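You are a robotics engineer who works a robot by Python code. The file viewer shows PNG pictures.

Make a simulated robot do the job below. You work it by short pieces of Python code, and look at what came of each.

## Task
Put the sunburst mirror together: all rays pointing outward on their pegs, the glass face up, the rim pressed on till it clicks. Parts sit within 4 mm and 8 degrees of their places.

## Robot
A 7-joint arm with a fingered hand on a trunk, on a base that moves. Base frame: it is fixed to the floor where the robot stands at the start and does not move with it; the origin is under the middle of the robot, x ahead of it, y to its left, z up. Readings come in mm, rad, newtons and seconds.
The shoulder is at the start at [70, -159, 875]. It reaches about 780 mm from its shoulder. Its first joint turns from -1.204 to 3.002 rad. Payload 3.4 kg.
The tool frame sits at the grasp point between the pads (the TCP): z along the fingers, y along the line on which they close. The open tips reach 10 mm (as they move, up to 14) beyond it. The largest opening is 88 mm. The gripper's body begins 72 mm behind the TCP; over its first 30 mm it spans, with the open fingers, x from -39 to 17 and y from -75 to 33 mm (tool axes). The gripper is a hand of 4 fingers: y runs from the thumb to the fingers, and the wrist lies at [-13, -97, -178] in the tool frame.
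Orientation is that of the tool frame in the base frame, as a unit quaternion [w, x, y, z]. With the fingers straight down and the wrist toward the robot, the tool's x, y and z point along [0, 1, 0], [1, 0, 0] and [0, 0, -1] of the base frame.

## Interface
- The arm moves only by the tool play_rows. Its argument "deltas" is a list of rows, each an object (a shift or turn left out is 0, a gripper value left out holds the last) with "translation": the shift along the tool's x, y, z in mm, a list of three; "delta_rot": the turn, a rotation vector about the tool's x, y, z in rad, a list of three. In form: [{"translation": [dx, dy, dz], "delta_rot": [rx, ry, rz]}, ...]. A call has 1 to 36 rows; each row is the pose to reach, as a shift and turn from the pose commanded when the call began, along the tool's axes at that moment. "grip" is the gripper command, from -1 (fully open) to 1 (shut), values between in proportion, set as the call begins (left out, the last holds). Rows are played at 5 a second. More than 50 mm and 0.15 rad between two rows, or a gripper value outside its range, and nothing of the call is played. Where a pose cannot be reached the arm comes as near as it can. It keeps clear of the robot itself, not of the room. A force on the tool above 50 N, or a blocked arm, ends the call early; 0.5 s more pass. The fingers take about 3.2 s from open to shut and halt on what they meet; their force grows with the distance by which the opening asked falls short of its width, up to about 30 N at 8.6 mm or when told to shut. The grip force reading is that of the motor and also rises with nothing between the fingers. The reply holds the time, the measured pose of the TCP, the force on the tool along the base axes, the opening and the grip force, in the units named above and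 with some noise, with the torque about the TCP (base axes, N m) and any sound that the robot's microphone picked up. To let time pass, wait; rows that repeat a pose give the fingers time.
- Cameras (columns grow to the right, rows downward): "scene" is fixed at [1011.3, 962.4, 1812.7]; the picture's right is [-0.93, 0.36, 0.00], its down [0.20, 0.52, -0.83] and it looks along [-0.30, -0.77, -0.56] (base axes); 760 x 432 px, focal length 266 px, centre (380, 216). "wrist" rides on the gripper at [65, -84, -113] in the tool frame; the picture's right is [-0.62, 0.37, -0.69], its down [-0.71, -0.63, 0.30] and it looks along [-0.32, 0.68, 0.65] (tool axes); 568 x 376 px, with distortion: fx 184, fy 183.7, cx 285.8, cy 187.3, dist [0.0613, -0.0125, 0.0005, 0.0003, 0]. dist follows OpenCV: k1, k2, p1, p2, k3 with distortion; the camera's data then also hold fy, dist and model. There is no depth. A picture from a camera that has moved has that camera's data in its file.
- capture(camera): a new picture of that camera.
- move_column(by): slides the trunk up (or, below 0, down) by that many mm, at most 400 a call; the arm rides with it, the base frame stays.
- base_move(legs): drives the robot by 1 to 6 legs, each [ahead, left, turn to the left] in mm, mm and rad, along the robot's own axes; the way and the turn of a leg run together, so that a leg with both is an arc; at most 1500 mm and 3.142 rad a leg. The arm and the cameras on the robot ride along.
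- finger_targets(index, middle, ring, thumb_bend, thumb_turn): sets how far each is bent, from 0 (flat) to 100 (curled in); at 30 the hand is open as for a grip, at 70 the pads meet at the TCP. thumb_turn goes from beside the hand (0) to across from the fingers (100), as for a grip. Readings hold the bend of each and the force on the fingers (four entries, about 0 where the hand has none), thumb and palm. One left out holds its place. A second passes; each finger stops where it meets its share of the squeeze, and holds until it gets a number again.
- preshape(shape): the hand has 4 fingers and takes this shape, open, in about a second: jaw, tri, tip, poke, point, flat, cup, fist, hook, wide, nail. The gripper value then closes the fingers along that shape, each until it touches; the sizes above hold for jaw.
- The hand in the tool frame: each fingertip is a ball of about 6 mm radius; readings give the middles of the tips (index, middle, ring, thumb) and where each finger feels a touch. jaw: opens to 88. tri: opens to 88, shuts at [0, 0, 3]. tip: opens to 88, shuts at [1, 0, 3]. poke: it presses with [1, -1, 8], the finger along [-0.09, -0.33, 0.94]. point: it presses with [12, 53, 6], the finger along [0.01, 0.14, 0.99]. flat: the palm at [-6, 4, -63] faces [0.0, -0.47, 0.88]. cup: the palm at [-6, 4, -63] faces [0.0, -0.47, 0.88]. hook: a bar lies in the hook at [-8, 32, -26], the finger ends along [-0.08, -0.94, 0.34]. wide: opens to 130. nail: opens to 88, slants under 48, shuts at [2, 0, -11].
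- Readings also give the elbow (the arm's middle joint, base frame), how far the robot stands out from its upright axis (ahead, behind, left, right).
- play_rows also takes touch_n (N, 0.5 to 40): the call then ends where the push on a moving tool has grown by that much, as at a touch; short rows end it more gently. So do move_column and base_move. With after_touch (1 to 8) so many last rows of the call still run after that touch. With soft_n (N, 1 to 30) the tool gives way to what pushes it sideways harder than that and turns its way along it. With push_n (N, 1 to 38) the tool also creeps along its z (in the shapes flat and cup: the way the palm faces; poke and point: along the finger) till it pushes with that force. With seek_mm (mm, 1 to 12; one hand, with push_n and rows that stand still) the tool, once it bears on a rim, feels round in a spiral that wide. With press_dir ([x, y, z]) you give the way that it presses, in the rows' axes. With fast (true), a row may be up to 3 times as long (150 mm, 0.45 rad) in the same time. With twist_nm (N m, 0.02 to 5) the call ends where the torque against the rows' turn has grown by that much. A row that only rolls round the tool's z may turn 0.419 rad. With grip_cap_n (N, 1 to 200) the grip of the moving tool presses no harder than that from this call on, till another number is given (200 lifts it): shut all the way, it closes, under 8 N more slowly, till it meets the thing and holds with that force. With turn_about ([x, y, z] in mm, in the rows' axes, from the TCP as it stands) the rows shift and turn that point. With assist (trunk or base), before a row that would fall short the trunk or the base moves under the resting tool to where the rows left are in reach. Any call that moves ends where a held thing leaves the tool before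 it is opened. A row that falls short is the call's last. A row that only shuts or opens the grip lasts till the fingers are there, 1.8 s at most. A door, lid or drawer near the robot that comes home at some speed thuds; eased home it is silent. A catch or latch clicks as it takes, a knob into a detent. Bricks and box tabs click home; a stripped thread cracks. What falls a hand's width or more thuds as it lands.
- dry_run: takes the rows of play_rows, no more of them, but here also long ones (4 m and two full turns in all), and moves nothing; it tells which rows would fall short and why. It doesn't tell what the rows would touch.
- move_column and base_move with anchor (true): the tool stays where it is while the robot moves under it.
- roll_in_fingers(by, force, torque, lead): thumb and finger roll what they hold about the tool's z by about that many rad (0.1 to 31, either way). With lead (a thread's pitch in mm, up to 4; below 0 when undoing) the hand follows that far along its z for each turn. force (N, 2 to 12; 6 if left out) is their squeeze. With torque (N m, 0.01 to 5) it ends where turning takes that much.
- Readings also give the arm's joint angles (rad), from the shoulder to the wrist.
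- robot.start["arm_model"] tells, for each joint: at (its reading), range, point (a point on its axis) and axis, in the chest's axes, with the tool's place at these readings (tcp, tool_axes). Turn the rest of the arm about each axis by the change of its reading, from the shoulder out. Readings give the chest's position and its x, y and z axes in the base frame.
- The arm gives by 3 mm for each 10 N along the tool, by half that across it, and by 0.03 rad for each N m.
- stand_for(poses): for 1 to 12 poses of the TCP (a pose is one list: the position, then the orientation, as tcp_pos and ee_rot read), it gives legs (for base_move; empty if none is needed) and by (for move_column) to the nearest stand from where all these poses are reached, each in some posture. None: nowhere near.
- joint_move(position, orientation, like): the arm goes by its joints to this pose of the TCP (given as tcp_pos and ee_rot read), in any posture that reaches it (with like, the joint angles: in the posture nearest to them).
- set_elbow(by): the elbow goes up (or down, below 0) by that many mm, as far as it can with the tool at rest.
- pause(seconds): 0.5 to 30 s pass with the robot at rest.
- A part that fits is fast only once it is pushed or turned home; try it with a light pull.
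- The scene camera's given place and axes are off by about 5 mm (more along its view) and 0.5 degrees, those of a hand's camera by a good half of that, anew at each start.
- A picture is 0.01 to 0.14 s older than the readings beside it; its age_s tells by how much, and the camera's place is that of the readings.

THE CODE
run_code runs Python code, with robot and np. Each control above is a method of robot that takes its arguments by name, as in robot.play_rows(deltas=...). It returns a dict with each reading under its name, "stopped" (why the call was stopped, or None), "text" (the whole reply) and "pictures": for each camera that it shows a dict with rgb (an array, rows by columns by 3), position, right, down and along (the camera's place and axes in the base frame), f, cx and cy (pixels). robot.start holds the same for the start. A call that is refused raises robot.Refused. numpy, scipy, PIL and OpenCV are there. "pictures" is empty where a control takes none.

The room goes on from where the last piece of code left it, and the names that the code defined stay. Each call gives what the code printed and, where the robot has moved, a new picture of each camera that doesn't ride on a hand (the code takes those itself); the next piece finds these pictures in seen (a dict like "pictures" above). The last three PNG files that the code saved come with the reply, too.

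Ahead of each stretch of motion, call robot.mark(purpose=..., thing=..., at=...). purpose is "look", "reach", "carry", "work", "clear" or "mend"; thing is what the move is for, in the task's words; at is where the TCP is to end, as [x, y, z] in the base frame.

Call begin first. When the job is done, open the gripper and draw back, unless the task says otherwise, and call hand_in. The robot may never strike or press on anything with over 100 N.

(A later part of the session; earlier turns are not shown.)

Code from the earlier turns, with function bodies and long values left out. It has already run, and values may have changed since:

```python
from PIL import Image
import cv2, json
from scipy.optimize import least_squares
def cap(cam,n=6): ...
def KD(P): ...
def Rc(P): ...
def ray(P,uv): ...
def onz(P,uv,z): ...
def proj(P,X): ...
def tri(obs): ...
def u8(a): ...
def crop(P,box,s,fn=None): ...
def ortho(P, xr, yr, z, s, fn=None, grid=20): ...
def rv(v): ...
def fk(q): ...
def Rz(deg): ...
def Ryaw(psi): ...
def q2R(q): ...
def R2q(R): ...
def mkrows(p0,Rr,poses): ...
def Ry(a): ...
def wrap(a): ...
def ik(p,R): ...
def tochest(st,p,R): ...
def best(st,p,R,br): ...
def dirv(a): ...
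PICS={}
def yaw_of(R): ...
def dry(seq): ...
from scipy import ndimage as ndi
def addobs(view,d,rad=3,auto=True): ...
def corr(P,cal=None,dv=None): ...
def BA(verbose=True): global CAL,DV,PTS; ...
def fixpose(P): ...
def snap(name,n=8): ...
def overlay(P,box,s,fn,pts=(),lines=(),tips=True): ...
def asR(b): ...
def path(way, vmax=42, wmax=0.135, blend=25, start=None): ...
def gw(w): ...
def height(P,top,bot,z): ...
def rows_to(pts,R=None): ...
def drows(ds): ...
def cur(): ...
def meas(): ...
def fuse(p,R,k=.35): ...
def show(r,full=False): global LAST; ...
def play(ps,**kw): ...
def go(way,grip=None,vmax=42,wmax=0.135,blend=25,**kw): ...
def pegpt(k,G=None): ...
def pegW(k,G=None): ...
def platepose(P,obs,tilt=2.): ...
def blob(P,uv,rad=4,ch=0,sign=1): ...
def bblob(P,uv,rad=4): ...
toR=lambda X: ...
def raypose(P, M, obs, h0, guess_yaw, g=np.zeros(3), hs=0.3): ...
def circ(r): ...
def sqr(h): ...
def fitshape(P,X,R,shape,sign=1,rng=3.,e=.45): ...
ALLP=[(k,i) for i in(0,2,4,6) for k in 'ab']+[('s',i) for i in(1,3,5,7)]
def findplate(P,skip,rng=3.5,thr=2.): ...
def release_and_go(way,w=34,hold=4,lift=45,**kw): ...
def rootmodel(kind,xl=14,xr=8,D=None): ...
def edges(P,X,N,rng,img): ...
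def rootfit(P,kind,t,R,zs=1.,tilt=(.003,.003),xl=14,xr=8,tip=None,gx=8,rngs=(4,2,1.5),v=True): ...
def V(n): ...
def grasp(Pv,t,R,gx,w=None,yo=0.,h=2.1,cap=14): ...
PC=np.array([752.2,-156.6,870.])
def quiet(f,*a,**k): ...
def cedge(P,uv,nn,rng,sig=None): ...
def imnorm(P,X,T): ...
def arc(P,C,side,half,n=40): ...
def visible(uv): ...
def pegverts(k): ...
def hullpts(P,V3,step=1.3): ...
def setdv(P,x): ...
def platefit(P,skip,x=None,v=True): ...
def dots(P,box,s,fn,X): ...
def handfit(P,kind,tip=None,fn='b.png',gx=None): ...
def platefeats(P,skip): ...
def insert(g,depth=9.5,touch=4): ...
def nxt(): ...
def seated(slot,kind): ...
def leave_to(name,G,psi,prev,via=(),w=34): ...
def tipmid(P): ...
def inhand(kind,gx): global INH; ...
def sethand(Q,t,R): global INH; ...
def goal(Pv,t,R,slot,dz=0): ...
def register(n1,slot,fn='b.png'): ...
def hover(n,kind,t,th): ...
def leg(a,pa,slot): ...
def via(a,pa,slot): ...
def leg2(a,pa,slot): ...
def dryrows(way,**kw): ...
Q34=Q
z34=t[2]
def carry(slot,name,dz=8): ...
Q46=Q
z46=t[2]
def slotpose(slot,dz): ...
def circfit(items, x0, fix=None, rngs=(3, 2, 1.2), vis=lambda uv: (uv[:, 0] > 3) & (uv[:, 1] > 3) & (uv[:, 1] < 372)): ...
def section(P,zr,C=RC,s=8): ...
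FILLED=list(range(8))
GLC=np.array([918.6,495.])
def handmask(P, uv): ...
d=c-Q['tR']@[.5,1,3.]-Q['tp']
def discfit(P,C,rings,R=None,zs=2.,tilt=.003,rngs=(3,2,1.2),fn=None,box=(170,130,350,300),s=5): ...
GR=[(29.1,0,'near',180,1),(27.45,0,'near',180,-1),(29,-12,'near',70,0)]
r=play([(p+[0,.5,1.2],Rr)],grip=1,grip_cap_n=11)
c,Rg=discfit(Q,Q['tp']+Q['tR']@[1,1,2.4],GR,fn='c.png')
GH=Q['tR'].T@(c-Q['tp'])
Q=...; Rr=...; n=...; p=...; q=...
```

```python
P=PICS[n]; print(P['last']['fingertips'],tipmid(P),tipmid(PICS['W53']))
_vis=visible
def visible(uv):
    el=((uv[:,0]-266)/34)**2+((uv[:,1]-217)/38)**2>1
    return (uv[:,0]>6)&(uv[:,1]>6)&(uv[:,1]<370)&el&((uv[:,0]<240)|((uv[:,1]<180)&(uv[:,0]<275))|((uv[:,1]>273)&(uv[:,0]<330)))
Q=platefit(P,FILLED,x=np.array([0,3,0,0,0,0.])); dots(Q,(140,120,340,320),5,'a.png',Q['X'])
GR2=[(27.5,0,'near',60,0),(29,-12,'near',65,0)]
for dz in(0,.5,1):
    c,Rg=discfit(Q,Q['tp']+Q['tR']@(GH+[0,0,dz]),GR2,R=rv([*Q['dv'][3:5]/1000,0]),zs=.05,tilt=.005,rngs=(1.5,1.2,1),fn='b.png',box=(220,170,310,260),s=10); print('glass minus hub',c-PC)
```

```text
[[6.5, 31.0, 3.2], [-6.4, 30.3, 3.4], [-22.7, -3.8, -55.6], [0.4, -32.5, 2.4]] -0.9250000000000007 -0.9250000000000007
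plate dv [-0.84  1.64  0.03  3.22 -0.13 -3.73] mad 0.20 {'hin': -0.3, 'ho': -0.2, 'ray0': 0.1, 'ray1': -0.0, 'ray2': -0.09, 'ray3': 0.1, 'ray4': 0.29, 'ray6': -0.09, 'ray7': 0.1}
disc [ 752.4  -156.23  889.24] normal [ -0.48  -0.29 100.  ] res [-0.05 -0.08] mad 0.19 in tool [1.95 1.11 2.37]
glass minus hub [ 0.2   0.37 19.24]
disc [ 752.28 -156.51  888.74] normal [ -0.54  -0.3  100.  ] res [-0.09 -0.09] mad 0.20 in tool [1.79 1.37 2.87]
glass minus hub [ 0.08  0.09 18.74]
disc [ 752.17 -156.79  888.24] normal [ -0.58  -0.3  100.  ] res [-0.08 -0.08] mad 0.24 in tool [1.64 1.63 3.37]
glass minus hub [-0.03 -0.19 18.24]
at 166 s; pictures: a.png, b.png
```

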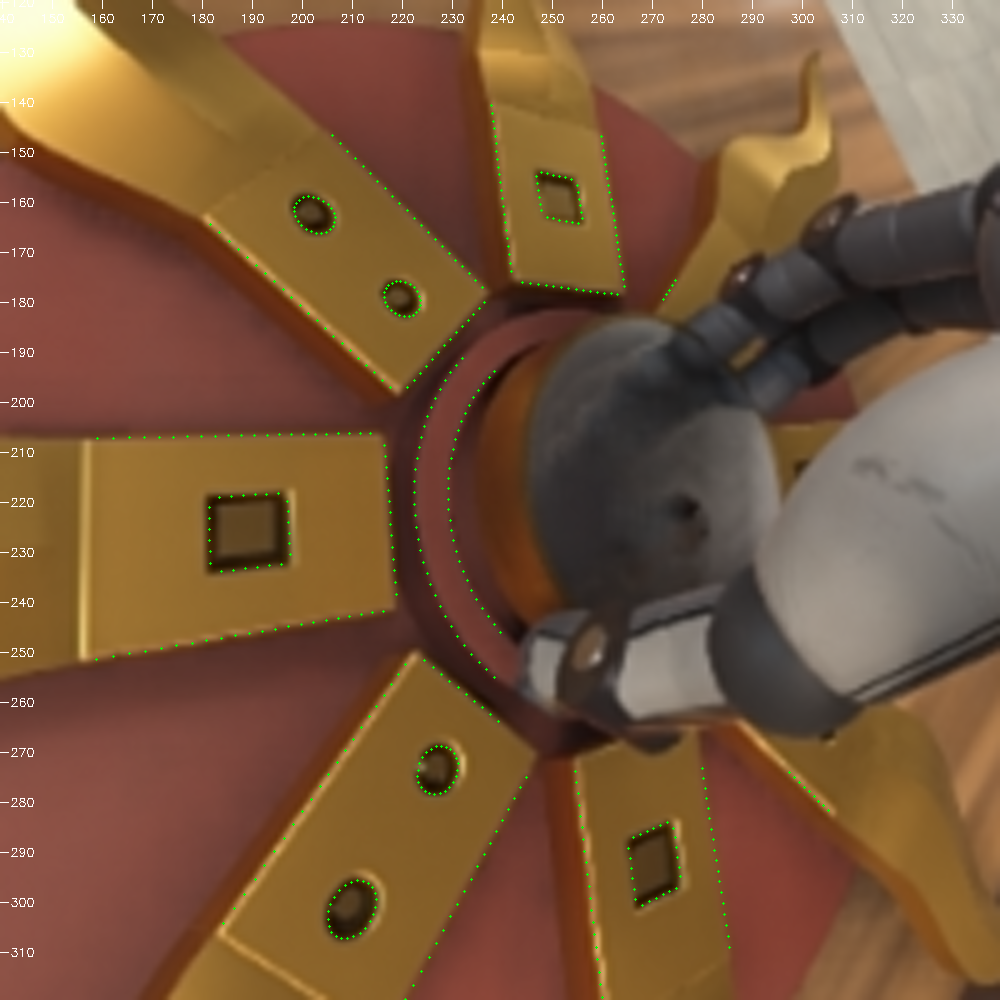

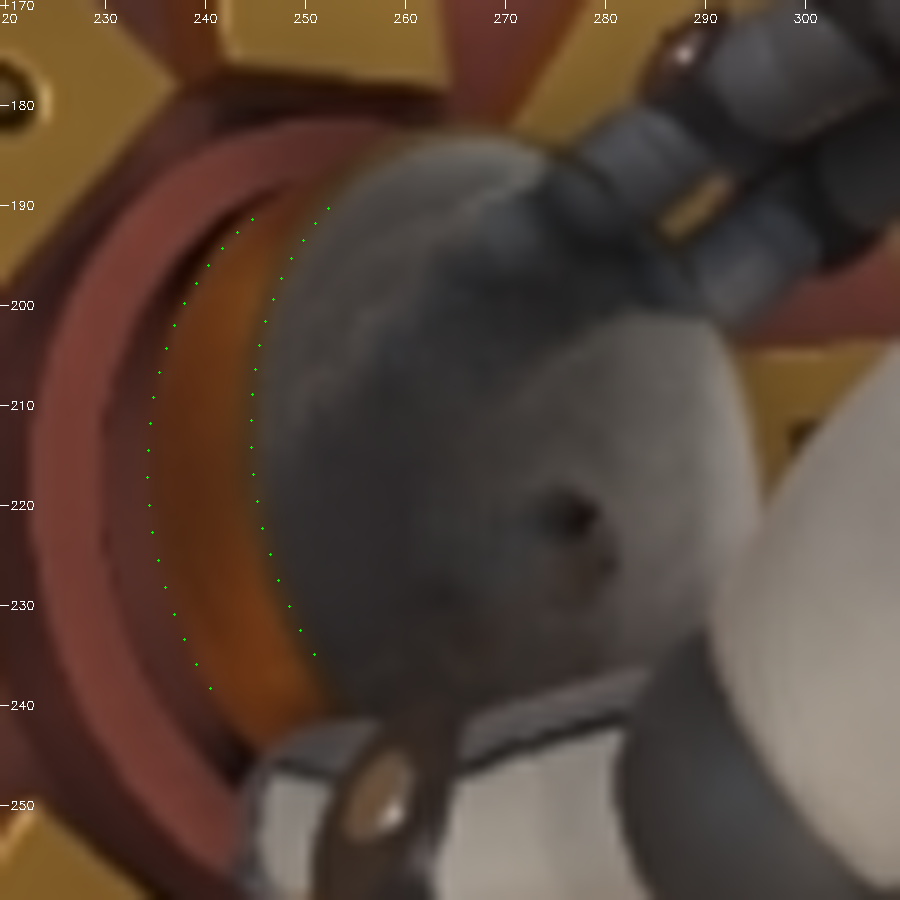

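```python
p,Rr=cur(); play([(p+[0,-.1,-z],Rr) for z in(2.5,4.5,6,7.5,9,10.2,11.2)],touch_n=3)
n=nxt(); Q=platefit(PICS[n],FILLED,x=Q['dv'].copy())
c,Rg=discfit(Q,Q['tp']+Q['tR']@(GH+[0,0,.4]),GR2[:1],zs=.05,tilt=.003,rngs=(1.5,1.2,1),fn='b.png',box=(200,150,330,290),s=7); print('glass minus hub',c-PC)
```

```text
{'t': 168.0, 'tcp_pos': [751.7, -160.8, 884.4], 'wrist_force': [-1.3, 0.3, 0.7], 'ft_torque': [0.0, 0.0, 0.01], 'width': 50.8, 'grasp_force': 11.0, 'finger forces': [5.0, 5.9, 0.1, 0.1, 10.7, 0.0], 'touch': [[7.2, 28.2, 3.4], [-7.3, 26.6, 3.1], None, [0.1, -28.8, 2.6]], 'joint angles': [2.519, 1.154, 0.005, 1.742, 1.051, 0.97, -1.211]}
est [ 750.8  -159.09  882.74] yaw -81.8 innov [ 1.38 -2.63  2.55] [-1.36  2.31  3.93]
W55
plate dv [-0.16  4.17 -0.8   1.1  -0.2  -3.69] mad 0.20 {'ho': -0.3, 'ray0': 0.1, 'ray1': 0.0, 'ray2': -0.0, 'ray3': 0.1, 'ray4': 0.3, 'ray7': 0.1}
disc [ 752.14 -158.    880.71] normal [ -0.02   0.   100.  ] res [-0.03] mad 0.13 in tool [0.68 1.78 2.78]
glass minus hub [-0.06 -1.4  10.71]
at 168 s; pictures: scene, b.png
```

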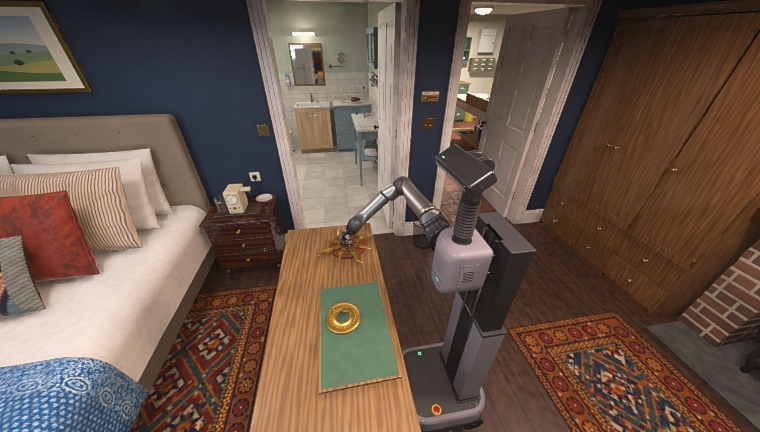

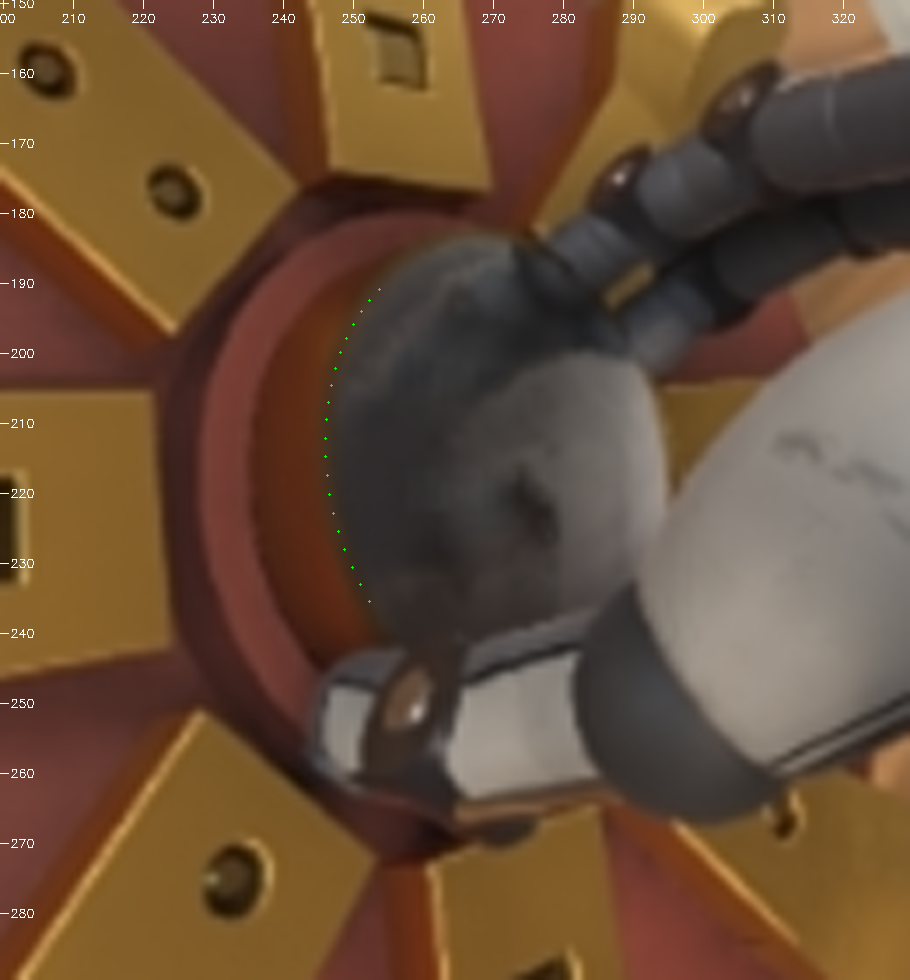

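```python
p,Rr=cur(); play([(p+[-.7,.5,-z],Rr) for z in(1,2,2.8,3.4)],touch_n=3)
n=nxt(); Q=platefit(PICS[n],FILLED,x=Q['dv'].copy())
c,Rg=discfit(Q,Q['tp']+Q['tR']@(GH+[0,0,.4]),GR2[:1],zs=.05,tilt=.003,rngs=(1.5,1.2,1),fn='b.png',box=(200,150,330,290),s=7); print('glass minus hub',c-PC)
# reach check for the rim: thumb in the hole, two fingers outside
RC=np.array([892.5,285.]); p,R=cur()
for a,b in((10,-15),(-10,-60),(20,30)):
    G=RC+48.5*dirv(a)[:2]; q=PC[:2]+48.5*dirv(b)[:2]
    dry([(p+[0,0,40],R),([*G,922],a),([*G,870],a),([*G,925],a),([*q,925],b),([*q,885],b),([*q,905],b),([*PC[:2],905],b),([*PC[:2],880],b)])
    for X,ps in((G,a),(q,b),(PC[:2],b)):
        Qs,el=ik(*tochest((422,401,-11.7,1165),[*X,880],Ryaw(ps))); i=np.argmin(np.abs(Qs[:,2]-.3)+np.abs(Qs[:,4]-1.1)*.3); print(ps,Qs[i])
```

```text
{'stopped': "stopped in row 4: the force on the tool changed by as much as was asked; the commanded pose now lies on the row's line, as far along as the tool got", 't': 169.2, 'tcp_pos': [751.7, -160.6, 884.3], 'wrist_force': [-1.7, 0.1, 0.2], 'ft_torque': [0.0, -0.03, 0.04], 'width': 50.6, 'grasp_force': 10.8, 'finger forces': [4.8, 5.9, 0.0, 0.0, 10.6, 0.0], 'touch': [[7.0, 28.0, 3.0], [-7.2, 26.3, 2.6], None, [-0.5, -28.9, 0.9]], 'joint angles': [2.52, 1.154, 0.003, 1.744, 1.051, 0.97, -1.211]}
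est [ 750.66 -159.29  884.3 ] yaw -81.7 innov [ 1.6  -2.01  0.  ] [-0.82  1.39  2.36]
W56
plate dv [-0.2   4.11 -0.72  1.29 -0.34 -3.72] mad 0.20 {'ho': -0.3, 'ray0': 0.1, 'ray1': 0.0, 'ray2': -0.0, 'ray3': 0.1, 'ray4': 0.29, 'ray7': 0.1}
disc [ 752.19 -157.99  880.67] normal [ -0.02   0.   100.  ] res [-0.01] mad 0.16 in tool [0.74 1.95 2.78]
glass minus hub [-0.01 -1.39 10.67]
every row is in reach
10 [ 2.18 -0.03  0.33  1.78  0.46  0.24 -0.73]
-15 [2.43 1.3  0.11 1.42 2.05 0.37 2.95]
-15 [2.89 2.14 0.47 1.61 1.13 1.1  2.97]
every row is in reach
-10 [ 2.21 -0.13  0.3   1.79  0.92  0.36 -0.78]
-60 [ 2.32  1.39  0.35  1.54  1.02  0.79 -1.83]
-60 [ 2.54  1.69  0.33  1.78  0.79  1.05 -1.88]
every row is in reach
20 [ 2.13  0.11  0.43  1.76  0.57  0.2  -1.13]
30 [ 2.13  1.22  0.33  1.17 -0.29 -0.83 -1.52]
30 [ 2.26  1.35  0.26  1.16 -0.39 -0.91 -1.55]
at 169 s; pictures: scene, b.png
```

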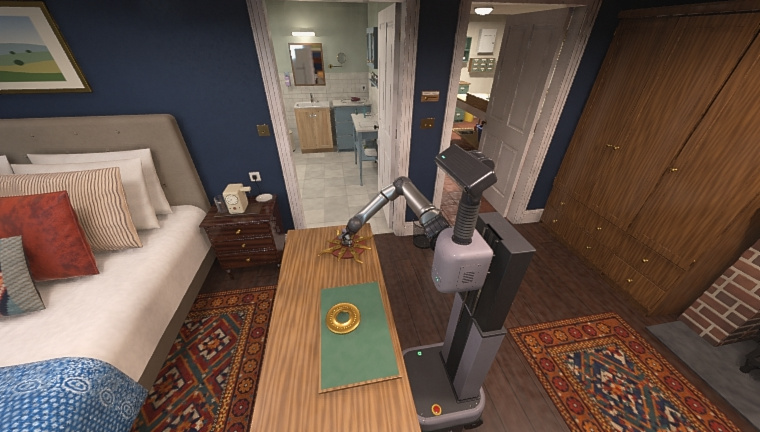

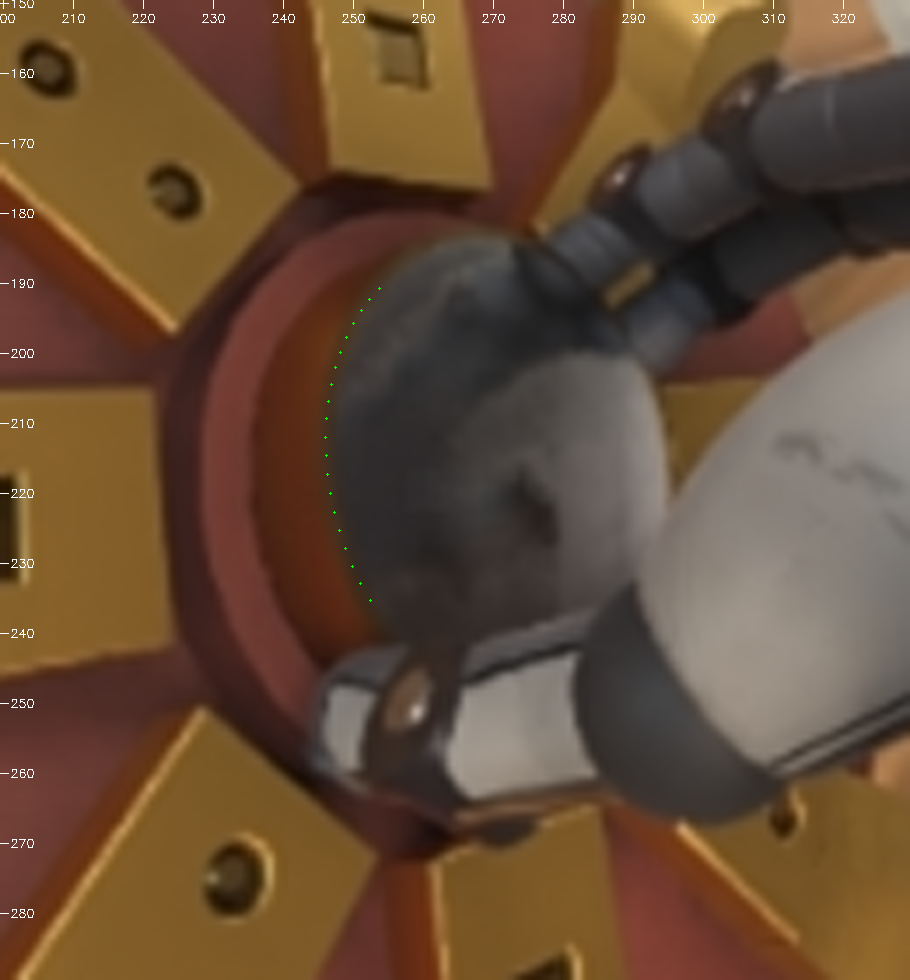

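```python
p,R=cur(); robot.mark(purpose='clear',thing='glass',at=(p+[0,0,28]).tolist())
play([(p+[0,0,.5],R)]*4+[(p+[0,0,8],R),(p+[0,0,28],R)],grip=gw(66)); n=nxt(); nG=n
def visible(uv):
    return (uv[:,0]>6)&(uv[:,1]>6)&(uv[:,1]<370)&~handmask(corr(PICS[nG]),uv)&(((uv[:,0]-255)/30)**2+((uv[:,1]-225)/37)**2>1)&((uv[:,0]<275)|(uv[:,1]>273))
Q=platefit(PICS[n],FILLED,x=np.array([0,3,0,0,0,0.])); QG=Q
c,Rg=discfit(Q,PC+[0,0,9.5],[(27.5,0,'near',180,0)],zs=2,tilt=.03,rngs=(1.5,1.2,1),fn='b.png',box=(190,160,320,300),s=7); print('glass minus hub',c-PC)
overlay(Q,(190,160,320,300),7,'a.png',lines=[PC+[0,0,9.3]+circ(29)[0],PC+[0,0,1.2]+circ(30)[0]],tips=False)
```

```text
{'t': 171.8, 'tcp_pos': [749.5, -158.0, 911.3], 'wrist_force': [0.0, -0.3, -1.0], 'ft_torque': [-0.03, -0.01, 0.01], 'width': 67.4, 'grasp_force': 0.1, 'finger forces': [0.0, 0.0, 0.0, 0.0, 0.1, 0.1], 'joint angles': [2.67, 1.147, -0.075, 1.777, 1.101, 1.007, -1.274]}
est [ 750.26 -158.84  911.95] yaw -81.7 innov [-1.16  1.29 -1.  ] [-0.49  0.83  1.42]
W57
plate dv [ 0.49  0.77 -0.18  2.1  -0.26 -3.62] mad 0.20 {'hin': -0.3, 'ho': -0.1, 'ray0': 0.1, 'ray1': -0.01, 'ray2': -0.0, 'ray3': 0.1, 'ray4': 0.28, 'ray6': -0.04, 'ray7': 0.1}
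disc [ 752.74 -157.93  880.37] normal [-4.54  4.23 99.81] res [0.01] mad 0.13 in tool [ 2.96  1.54 30.53]
glass minus hub [ 0.54 -1.33 10.37]
at 172 s; pictures: scene, b.png, a.png
```

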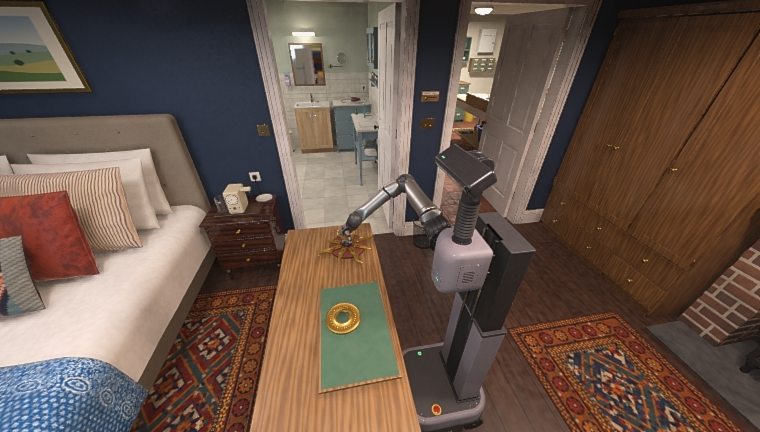

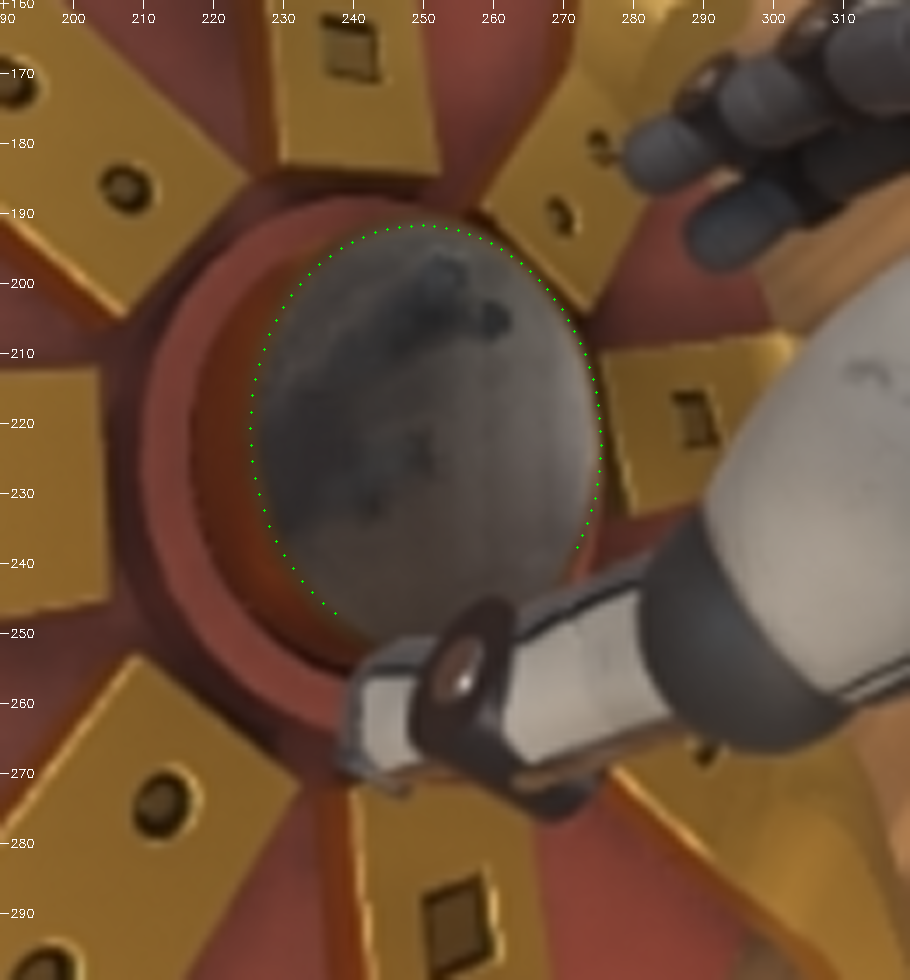

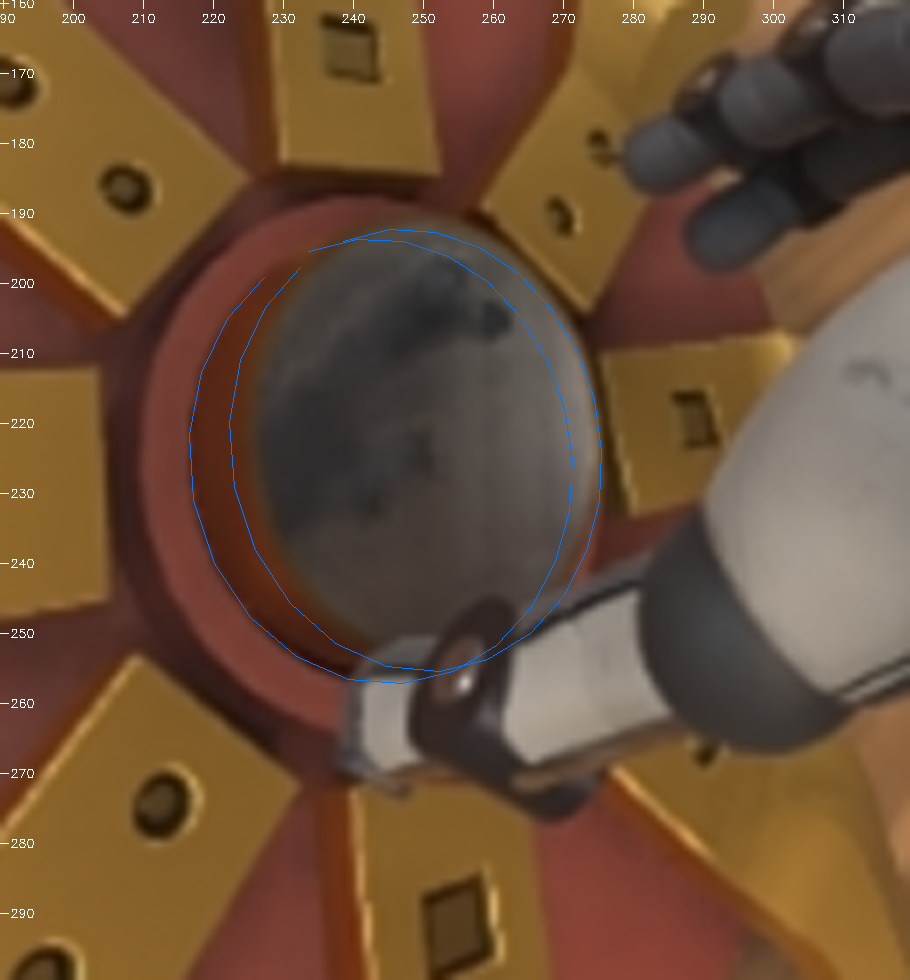

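```python
G1=[(27.5,0,'near',180,0)]
for zs in(.5,2): 
    c,Rg=discfit(QG,PC+[0.5,-1,10.4],G1,zs=zs,tilt=.2,rngs=(1.5,1.2,1)); print(c-PC)
Q5=corr(PICS['W51']); discfit(Q5,[918.58,494.96,871.3],[(27.35,0,'near',180,-1)],zs=2,tilt=.2,rngs=(1.5,1.2,1))
for k in('W54','W56'):
    Q5=corr(PICS[k]); discfit(Q5,Q5['tp']+Q5['tR']@GH,G1,zs=.5,tilt=.2,rngs=(1.5,1.2,1))
P=cap('wrist',30); QG['rgb']=P['rgb']; B=dict(QG); B['rgb']=np.clip(P['rgb']*1.9,0,255)
crop(B,(205,180,290,270),12,'a.png'); ortho(B,(705,800),(-205,-110),880,10,'b.png',10)
```

```text
disc [ 752.81 -158.    880.53] normal [-6.37  4.48 99.7 ] res [-0.03] mad 0.17 in tool [ 3.02  1.62 30.37]
[ 0.61 -1.4  10.53]
disc [ 753.37 -155.64  884.35] normal [-5.9  -0.32 99.83] res [-0.03] mad 0.17 in tool [ 3.9  -0.64 26.55]
[ 1.17  0.96 14.35]
disc [918.53 495.04 871.22] normal [  0.37  -0.7  100.  ] res [-0.] mad 0.06 in tool [-0.24  0.33 22.18]
disc [ 753.96 -157.91  889.66] normal [-7.49  2.77 99.68] res [0.04] mad 0.14 in tool [2.39 0.66 2.23]
disc [ 753.48 -161.84  881.96] normal [-7.97  0.76 99.68] res [0.06] mad 0.14 in tool [1.59 1.48 2.34]
at 172 s; pictures: a.png, b.png
```

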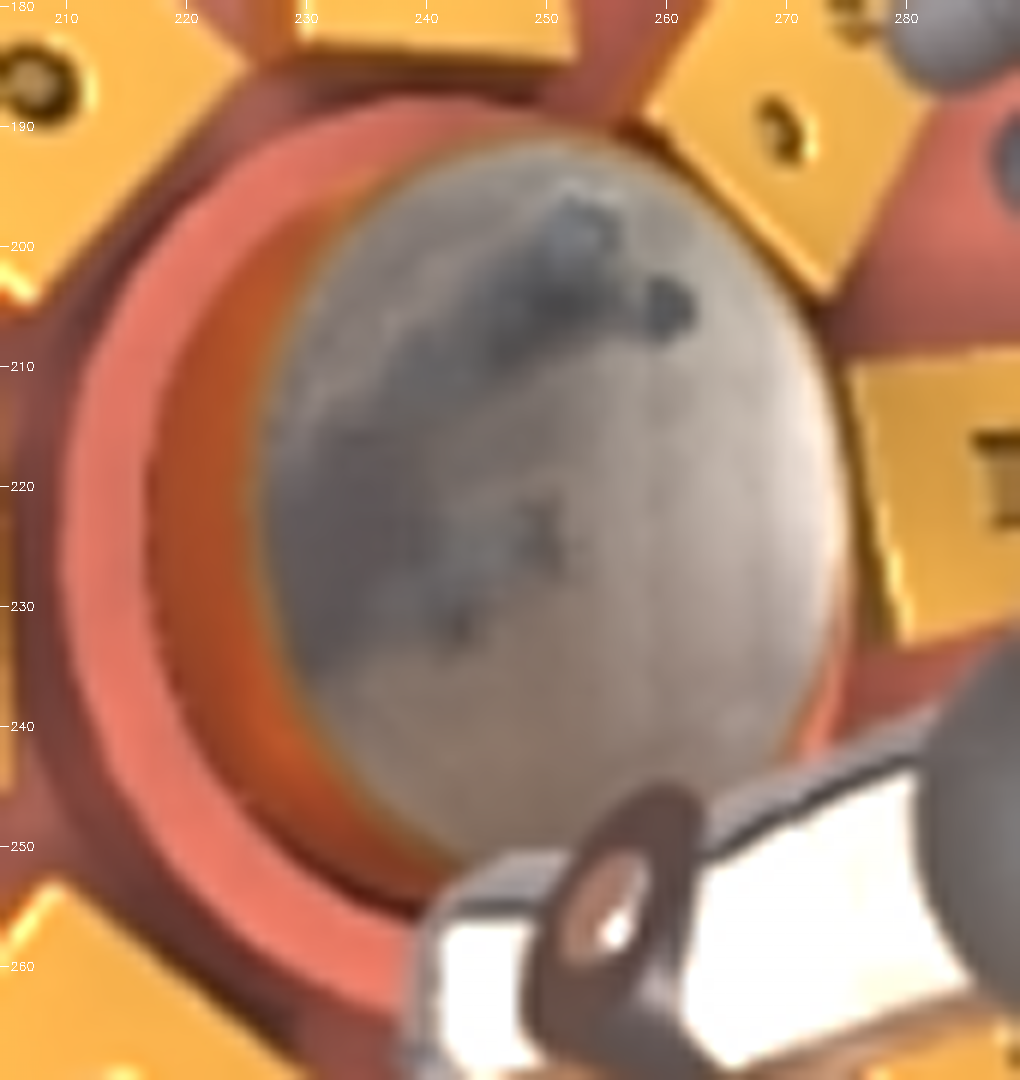

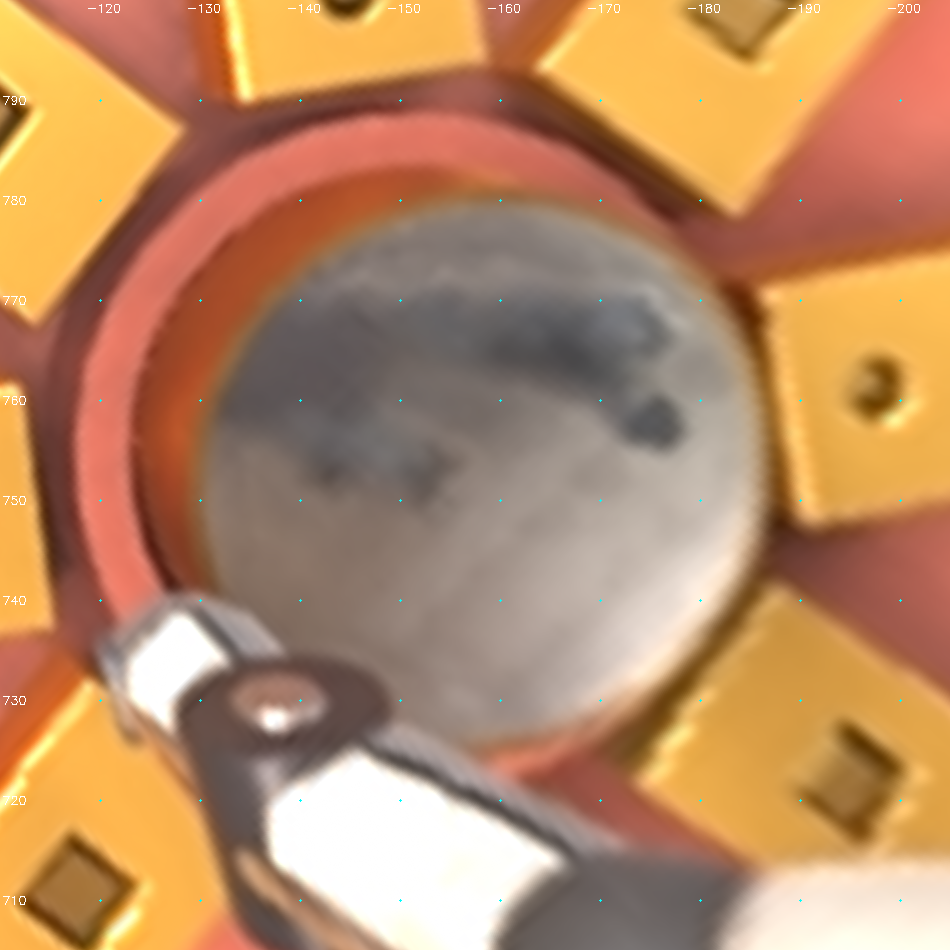

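```python
def refl(P,uv,c,nrm,Rm):
    O=np.array(c)-np.array(nrm)*np.sqrt(Rm**2-27.5**2); d=ray(P,uv)[0]; o=P['position']-O; b=o@d; s=-b-np.sqrt(b*b-(o@o-Rm**2)); X=P['position']+s*d; N=(X-O)/Rm
    return X,d-2*(d@N)*N
hl=[(corr(PICS['W51']),(262.7,214.4),[918.58,494.96,871.3]),(corr(PICS['W52']),(274.8,211.6),[918.57,496.76,872.53]),(Q34,(336,309.5),[918.3,495.8,z34+3])]
for Rm in(60,70,80,90,100,120,150):
    D=np.array([refl(P,uv,c,[0,0,1],Rm)[1] for P,uv,c in hl]); print(Rm,D.ravel())
tips=QG['tp']+np.array(QG['last']['fingertips'])@QG['tR'].T
# image-true tip centres
for i,uv in((0,(284.6,181.3)),(1,(293.6,192.2))):
    d=ray(QG,uv)[0]; tips[i]=QG['position']+d*((tips[i]-QG['position'])@d)
for Rm in(70,90,120):
  for c in([752,-159,878.4],[752.4,-158.4,879.4],[753,-157.4,881]):
    def f(x):
        nr=np.r_[x,np.sqrt(1-x@x)]; o=[]
        for i,uv in((0,(253,198.8)),(1,(259.8,205.3))):
            X,d=refl(QG,uv,c,nr,Rm); o+=list(np.cross(tips[i]-X,d))
        return o
    s=least_squares(f,np.zeros(2)); print(Rm,c,np.degrees(s.x),np.abs(s.fun).max())
```

```text
60 [ 0.58 -0.31  0.76  0.46 -0.33  0.82  0.61  0.17  0.77]
70 [ 0.58 -0.34  0.74  0.49 -0.37  0.79  0.67  0.18  0.72]
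80 [ 0.57 -0.36  0.74  0.5  -0.39  0.77  0.7   0.19  0.68]
90 [ 0.57 -0.37  0.74  0.51 -0.4   0.76  0.73  0.19  0.66]
100 [ 0.56 -0.38  0.74  0.51 -0.41  0.75  0.74  0.19  0.64]
120 [ 0.55 -0.39  0.74  0.52 -0.42  0.74  0.77  0.2   0.61]
150 [ 0.54 -0.4   0.74  0.52 -0.44  0.73  0.78  0.2   0.59]
70 [752, -159, 878.4] [-10.05   4.6 ] 1.6496402793184588
70 [752.4, -158.4, 879.4] [-10.09   3.65] 1.6717416646279837
70 [753, -157.4, 881] [-10.19   2.14] 1.8156469431423865
90 [752, -159, 878.4] [-6.95  4.57] 1.1884498954050144
90 [752.4, -158.4, 879.4] [-7.05  3.67] 1.2622899237288792
90 [753, -157.4, 881] [-7.22  2.24] 1.3870009165306065
120 [752, -159, 878.4] [-4.54  4.14] 0.8542141267477952
120 [752.4, -158.4, 879.4] [-4.67  3.27] 0.9176308143540588
120 [753, -157.4, 881] [-4.91  1.89] 1.0250629623248493
at 172 s; pictures: none, as the robot has not moved
```

```python
Q47=corr(PICS['W47'])
for Rm in(90,120,150,180,220,300):
    print(Rm,refl(Q46,(218.5,256),[918.3,495.5,z46+2.6],[0,0,1],Rm)[1],refl(Q46,(137,299),[918.3,495.5,z46+2.6],[0,0,1],Rm)[1],refl(Q34,(344.5,335),[918.3,495.8,z34+3],[0,0,1],Rm)[1],np.array([refl(P,uv,c,[0,0,1],Rm)[1] for P,uv,c in hl[:2]]).ravel())
for Rm in(150,180,220,300):
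  for c in([752.4,-158.4,879.4],[753,-157.4,881]):
    s=least_squares(f,np.zeros(2)); print(Rm,c,np.degrees(s.x),np.abs(s.fun).max())
def br(P,k=2): B=dict(P); B['rgb']=np.clip(P['rgb']*k,0,255); return B
Image.fromarray(np.hstack([crop(br(PICS['W51']),(220,180,300,270),7),crop(br(PICS['W52']),(230,170,310,260),7)])).save('a.png')
Image.fromarray(np.hstack([crop(br(PICS[k]),(225,170,305,260),7) for k in('W54','W56')])).save('b.png')
crop(br(Q46),(115,240,245,375),7,'c.png')
```

```text
90 [ 0.73 -0.33  0.6 ] [-0.23  0.33  0.92] [ 0.97 -0.01  0.23] [ 0.57 -0.37  0.74  0.51 -0.4   0.76]
120 [ 0.63 -0.33  0.7 ] [-0.17  0.2   0.96] [0.95 0.02 0.3 ] [ 0.55 -0.39  0.74  0.52 -0.42  0.74]
150 [ 0.56 -0.33  0.76] [-0.13  0.12  0.98] [0.94 0.03 0.34] [ 0.54 -0.4   0.74  0.52 -0.44  0.73]
180 [ 0.52 -0.33  0.79] [-0.11  0.07  0.99] [0.93 0.05 0.37] [ 0.53 -0.4   0.74  0.52 -0.44  0.73]
220 [ 0.48 -0.33  0.82] [-0.09  0.02  1.  ] [0.92 0.06 0.4 ] [ 0.53 -0.41  0.75  0.52 -0.45  0.73]
300 [ 0.42 -0.33  0.84] [-0.06 -0.03  1.  ] [0.9  0.07 0.43] [ 0.52 -0.41  0.75  0.52 -0.45  0.73]
150 [752.4, -158.4, 879.4] [-3.35  2.87] 0.7166270032649535
150 [753, -157.4, 881] [-3.61  1.52] 0.8137067849901811
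180 [752.4, -158.4, 879.4] [-2.5   2.55] 0.5850166355342488
180 [753, -157.4, 881] [-2.78  1.21] 0.6752548176496092
220 [752.4, -158.4, 879.4] [-1.74  2.22] 0.4670431474863541
220 [753, -157.4, 881] [-2.05  0.89] 0.5511240652171594
300 [752.4, -158.4, 879.4] [-0.86  1.77] 0.5633318924806465
300 [753, -157.4, 881] [-1.18  0.46] 0.6537992878623564
at 172 s; pictures: a.png, b.png, c.png
```

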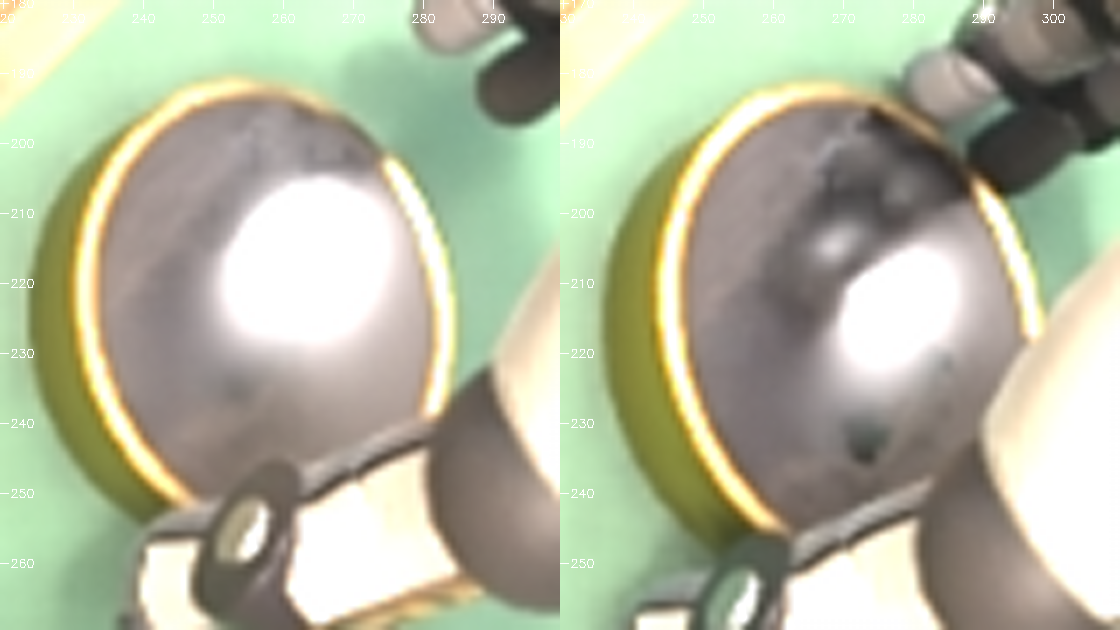

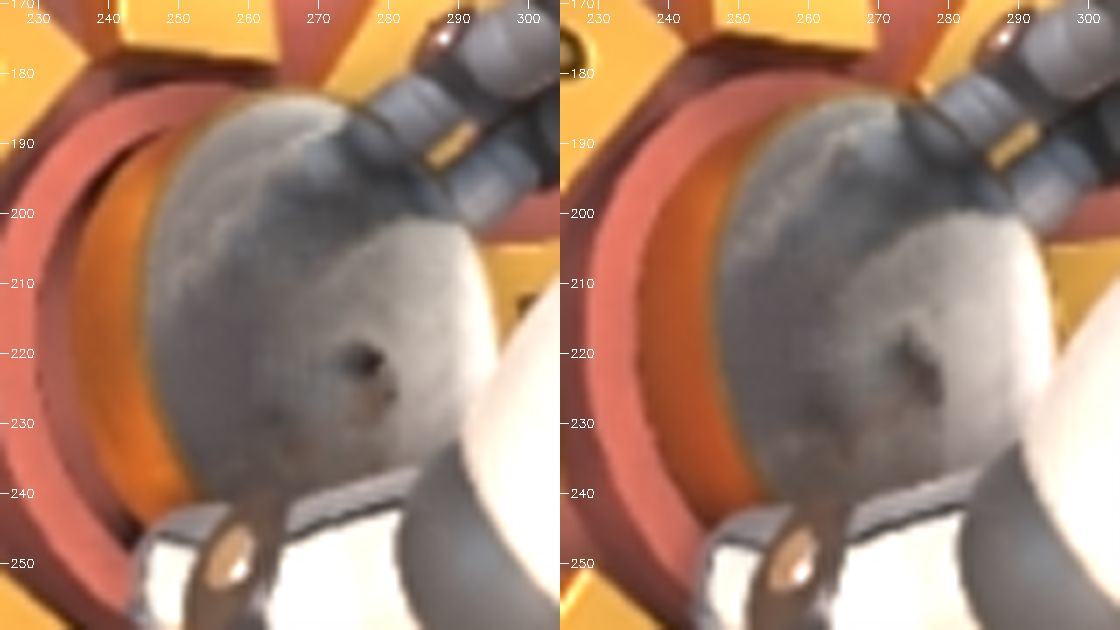

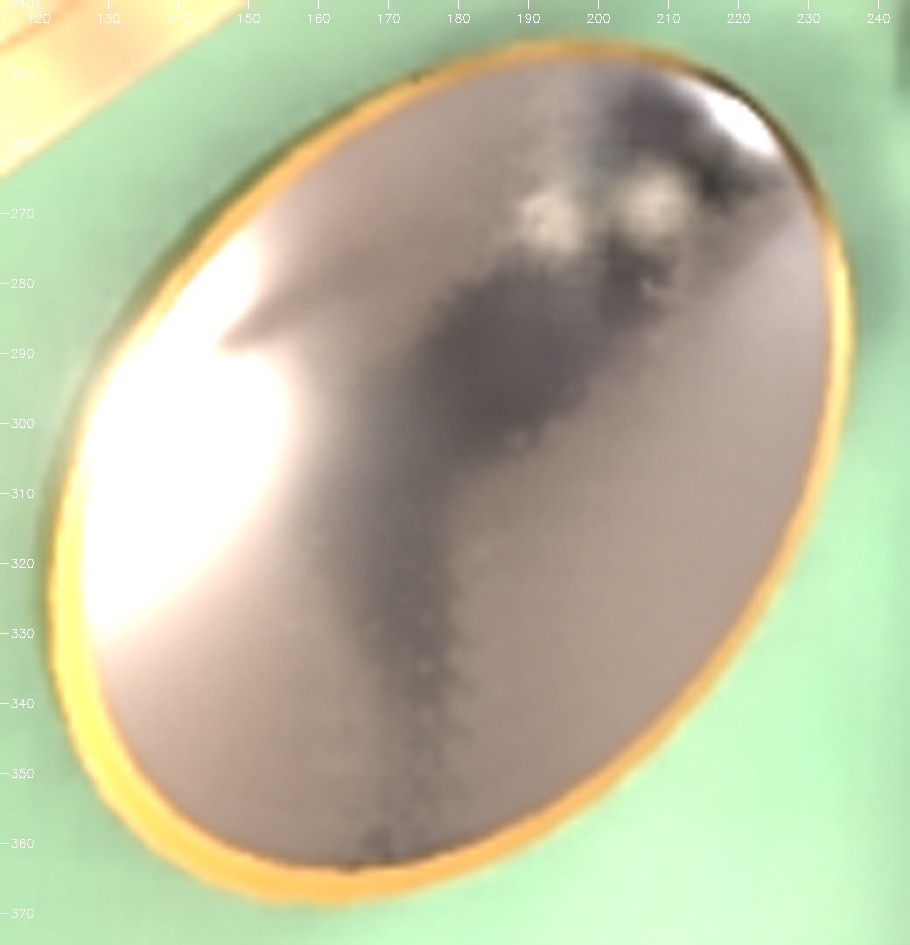

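```python
Q54=corr(PICS['W54']); Q56=corr(PICS['W56']); Q57=corr(PICS['W57'])
for Rm in(100,130,160):
    d0=refl(Q54,(277.3,221),Q54['tp']+Q54['tR']@[1.9,1.1,2.5],[0,0,1],Rm)[1]
    out=[]
    for Qx,uv,ct in((Q56,(274.3,219.8),[1,1.6,2.5]),(Q57,(249.3,223.5),[2.9,1.6,30.6])):
        s=least_squares(lambda x:refl(Qx,uv,Qx['tp']+Qx['tR']@ct,np.r_[x,np.sqrt(1-x@x)],Rm)[1]-d0,np.zeros(2)); out.append(np.degrees(s.x))
    a=[refl(P,uv,c,[0,0,1],Rm)[1] for (P,_,c),uv in zip(hl,((253.3,235),(273.2,232.5)))]
    print(Rm,d0,out,a)
```

```text
100 [-0.41 -0.55  0.73] [array([-2.74, -1.61]), array([-6.88, -6.34])] [array([ 0.11, -0.4 ,  0.91]), array([ 0.18, -0.56,  0.81])]
130 [-0.4  -0.57  0.72] [array([-2.22, -1.25]), array([-5.93, -5.56])] [array([ 0.18, -0.41,  0.89]), array([ 0.24, -0.55,  0.8 ])]
160 [-0.39 -0.58  0.72] [array([-1.9 , -1.03]), array([-5.36, -5.09])] [array([ 0.22, -0.42,  0.88]), array([ 0.28, -0.55,  0.79])]
at 172 s; pictures: none, as the robot has not moved
```

```python
p,R=cur(); gc=np.array([752.7,-157.9,880.5]); Rt=Ryaw(-55)
q=p+(gc-Rt@[.5,2.5,2.5]-QG['tp']); print(q)
robot.mark(purpose='mend',thing='glass',at=(q+6*dirv(125)).tolist())
go([(q+[0,0,12],Rt),(q,Rt)],vmax=12,blend=4)
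n=nxt(); nG=n
def visible(uv):
    Pq=corr(PICS[nG]); g=proj(Pq,PC+[0,0,8])[0]
    return (uv[:,0]>6)&(uv[:,1]>6)&(uv[:,1]<370)&~handmask(Pq,uv)&(((uv[:,0]-g[0]-2)/32)**2+((uv[:,1]-g[1])/38)**2>1)&((uv[:,0]<275)|(uv[:,1]>273))
Q=platefit(PICS[n],FILLED,x=np.array([0,2,0,0,0,0.]))
c,Rg=discfit(Q,gc,[(27.5,0,'near',90,0)],zs=.1,tilt=.003,rngs=(1.5,1.2,1),fn='b.png',box=(200,160,320,290),s=7); print('glass minus hub',c-PC,LAST['fingertips'])
overlay(br(Q,1.5),(200,160,320,290),7,'a.png',lines=[PC+[0,0,8.6]+circ(29)[0]])
```

```text
[ 751.43 -158.17  884.04]
{'t': 173.7, 'tcp_pos': [752.8, -157.0, 883.0], 'wrist_force': [0.3, 0.1, 2.3], 'ft_torque': [-0.11, -0.06, -0.03], 'width': 67.3, 'grasp_force': 0.0, 'finger forces': [0.1, 2.8, 0.0, 0.0, 0.0, 0.0], 'touch': [None, [-10.3, 40.3, 9.4], None, None], 'joint angles': [2.688, 1.07, -0.307, 1.777, 0.937, 0.524, -1.435]}
est [ 751.91 -157.76  883.68] yaw -55.0 innov [ 1.37  1.17 -1.04] [ 1.8  -5.72 -1.52]
W58
plate dv [-0.1   1.52 -0.08 -0.09 -2.62 -3.4 ] mad 0.20 {'hin': -0.35, 'ho': -0.2, 'ray0': -0.0, 'ray1': -0.0, 'ray2': -0.01, 'ray3': 0.2, 'ray4': 0.11, 'ray7': 0.1}
disc [ 753.71 -157.78  880.5 ] normal [ -0.01  -0.01 100.  ] res [0.02] mad 0.18 in tool [-0.45  2.49  2.43]
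glass minus hub [ 1.51 -1.18 10.5 ] [[8.8, 40.4, 2.7], [-7.3, 39.4, 2.6], [-20.7, -6.1, -47.0], [0.6, -40.4, 3.0]]
at 174 s; pictures: scene, b.png, a.png
```

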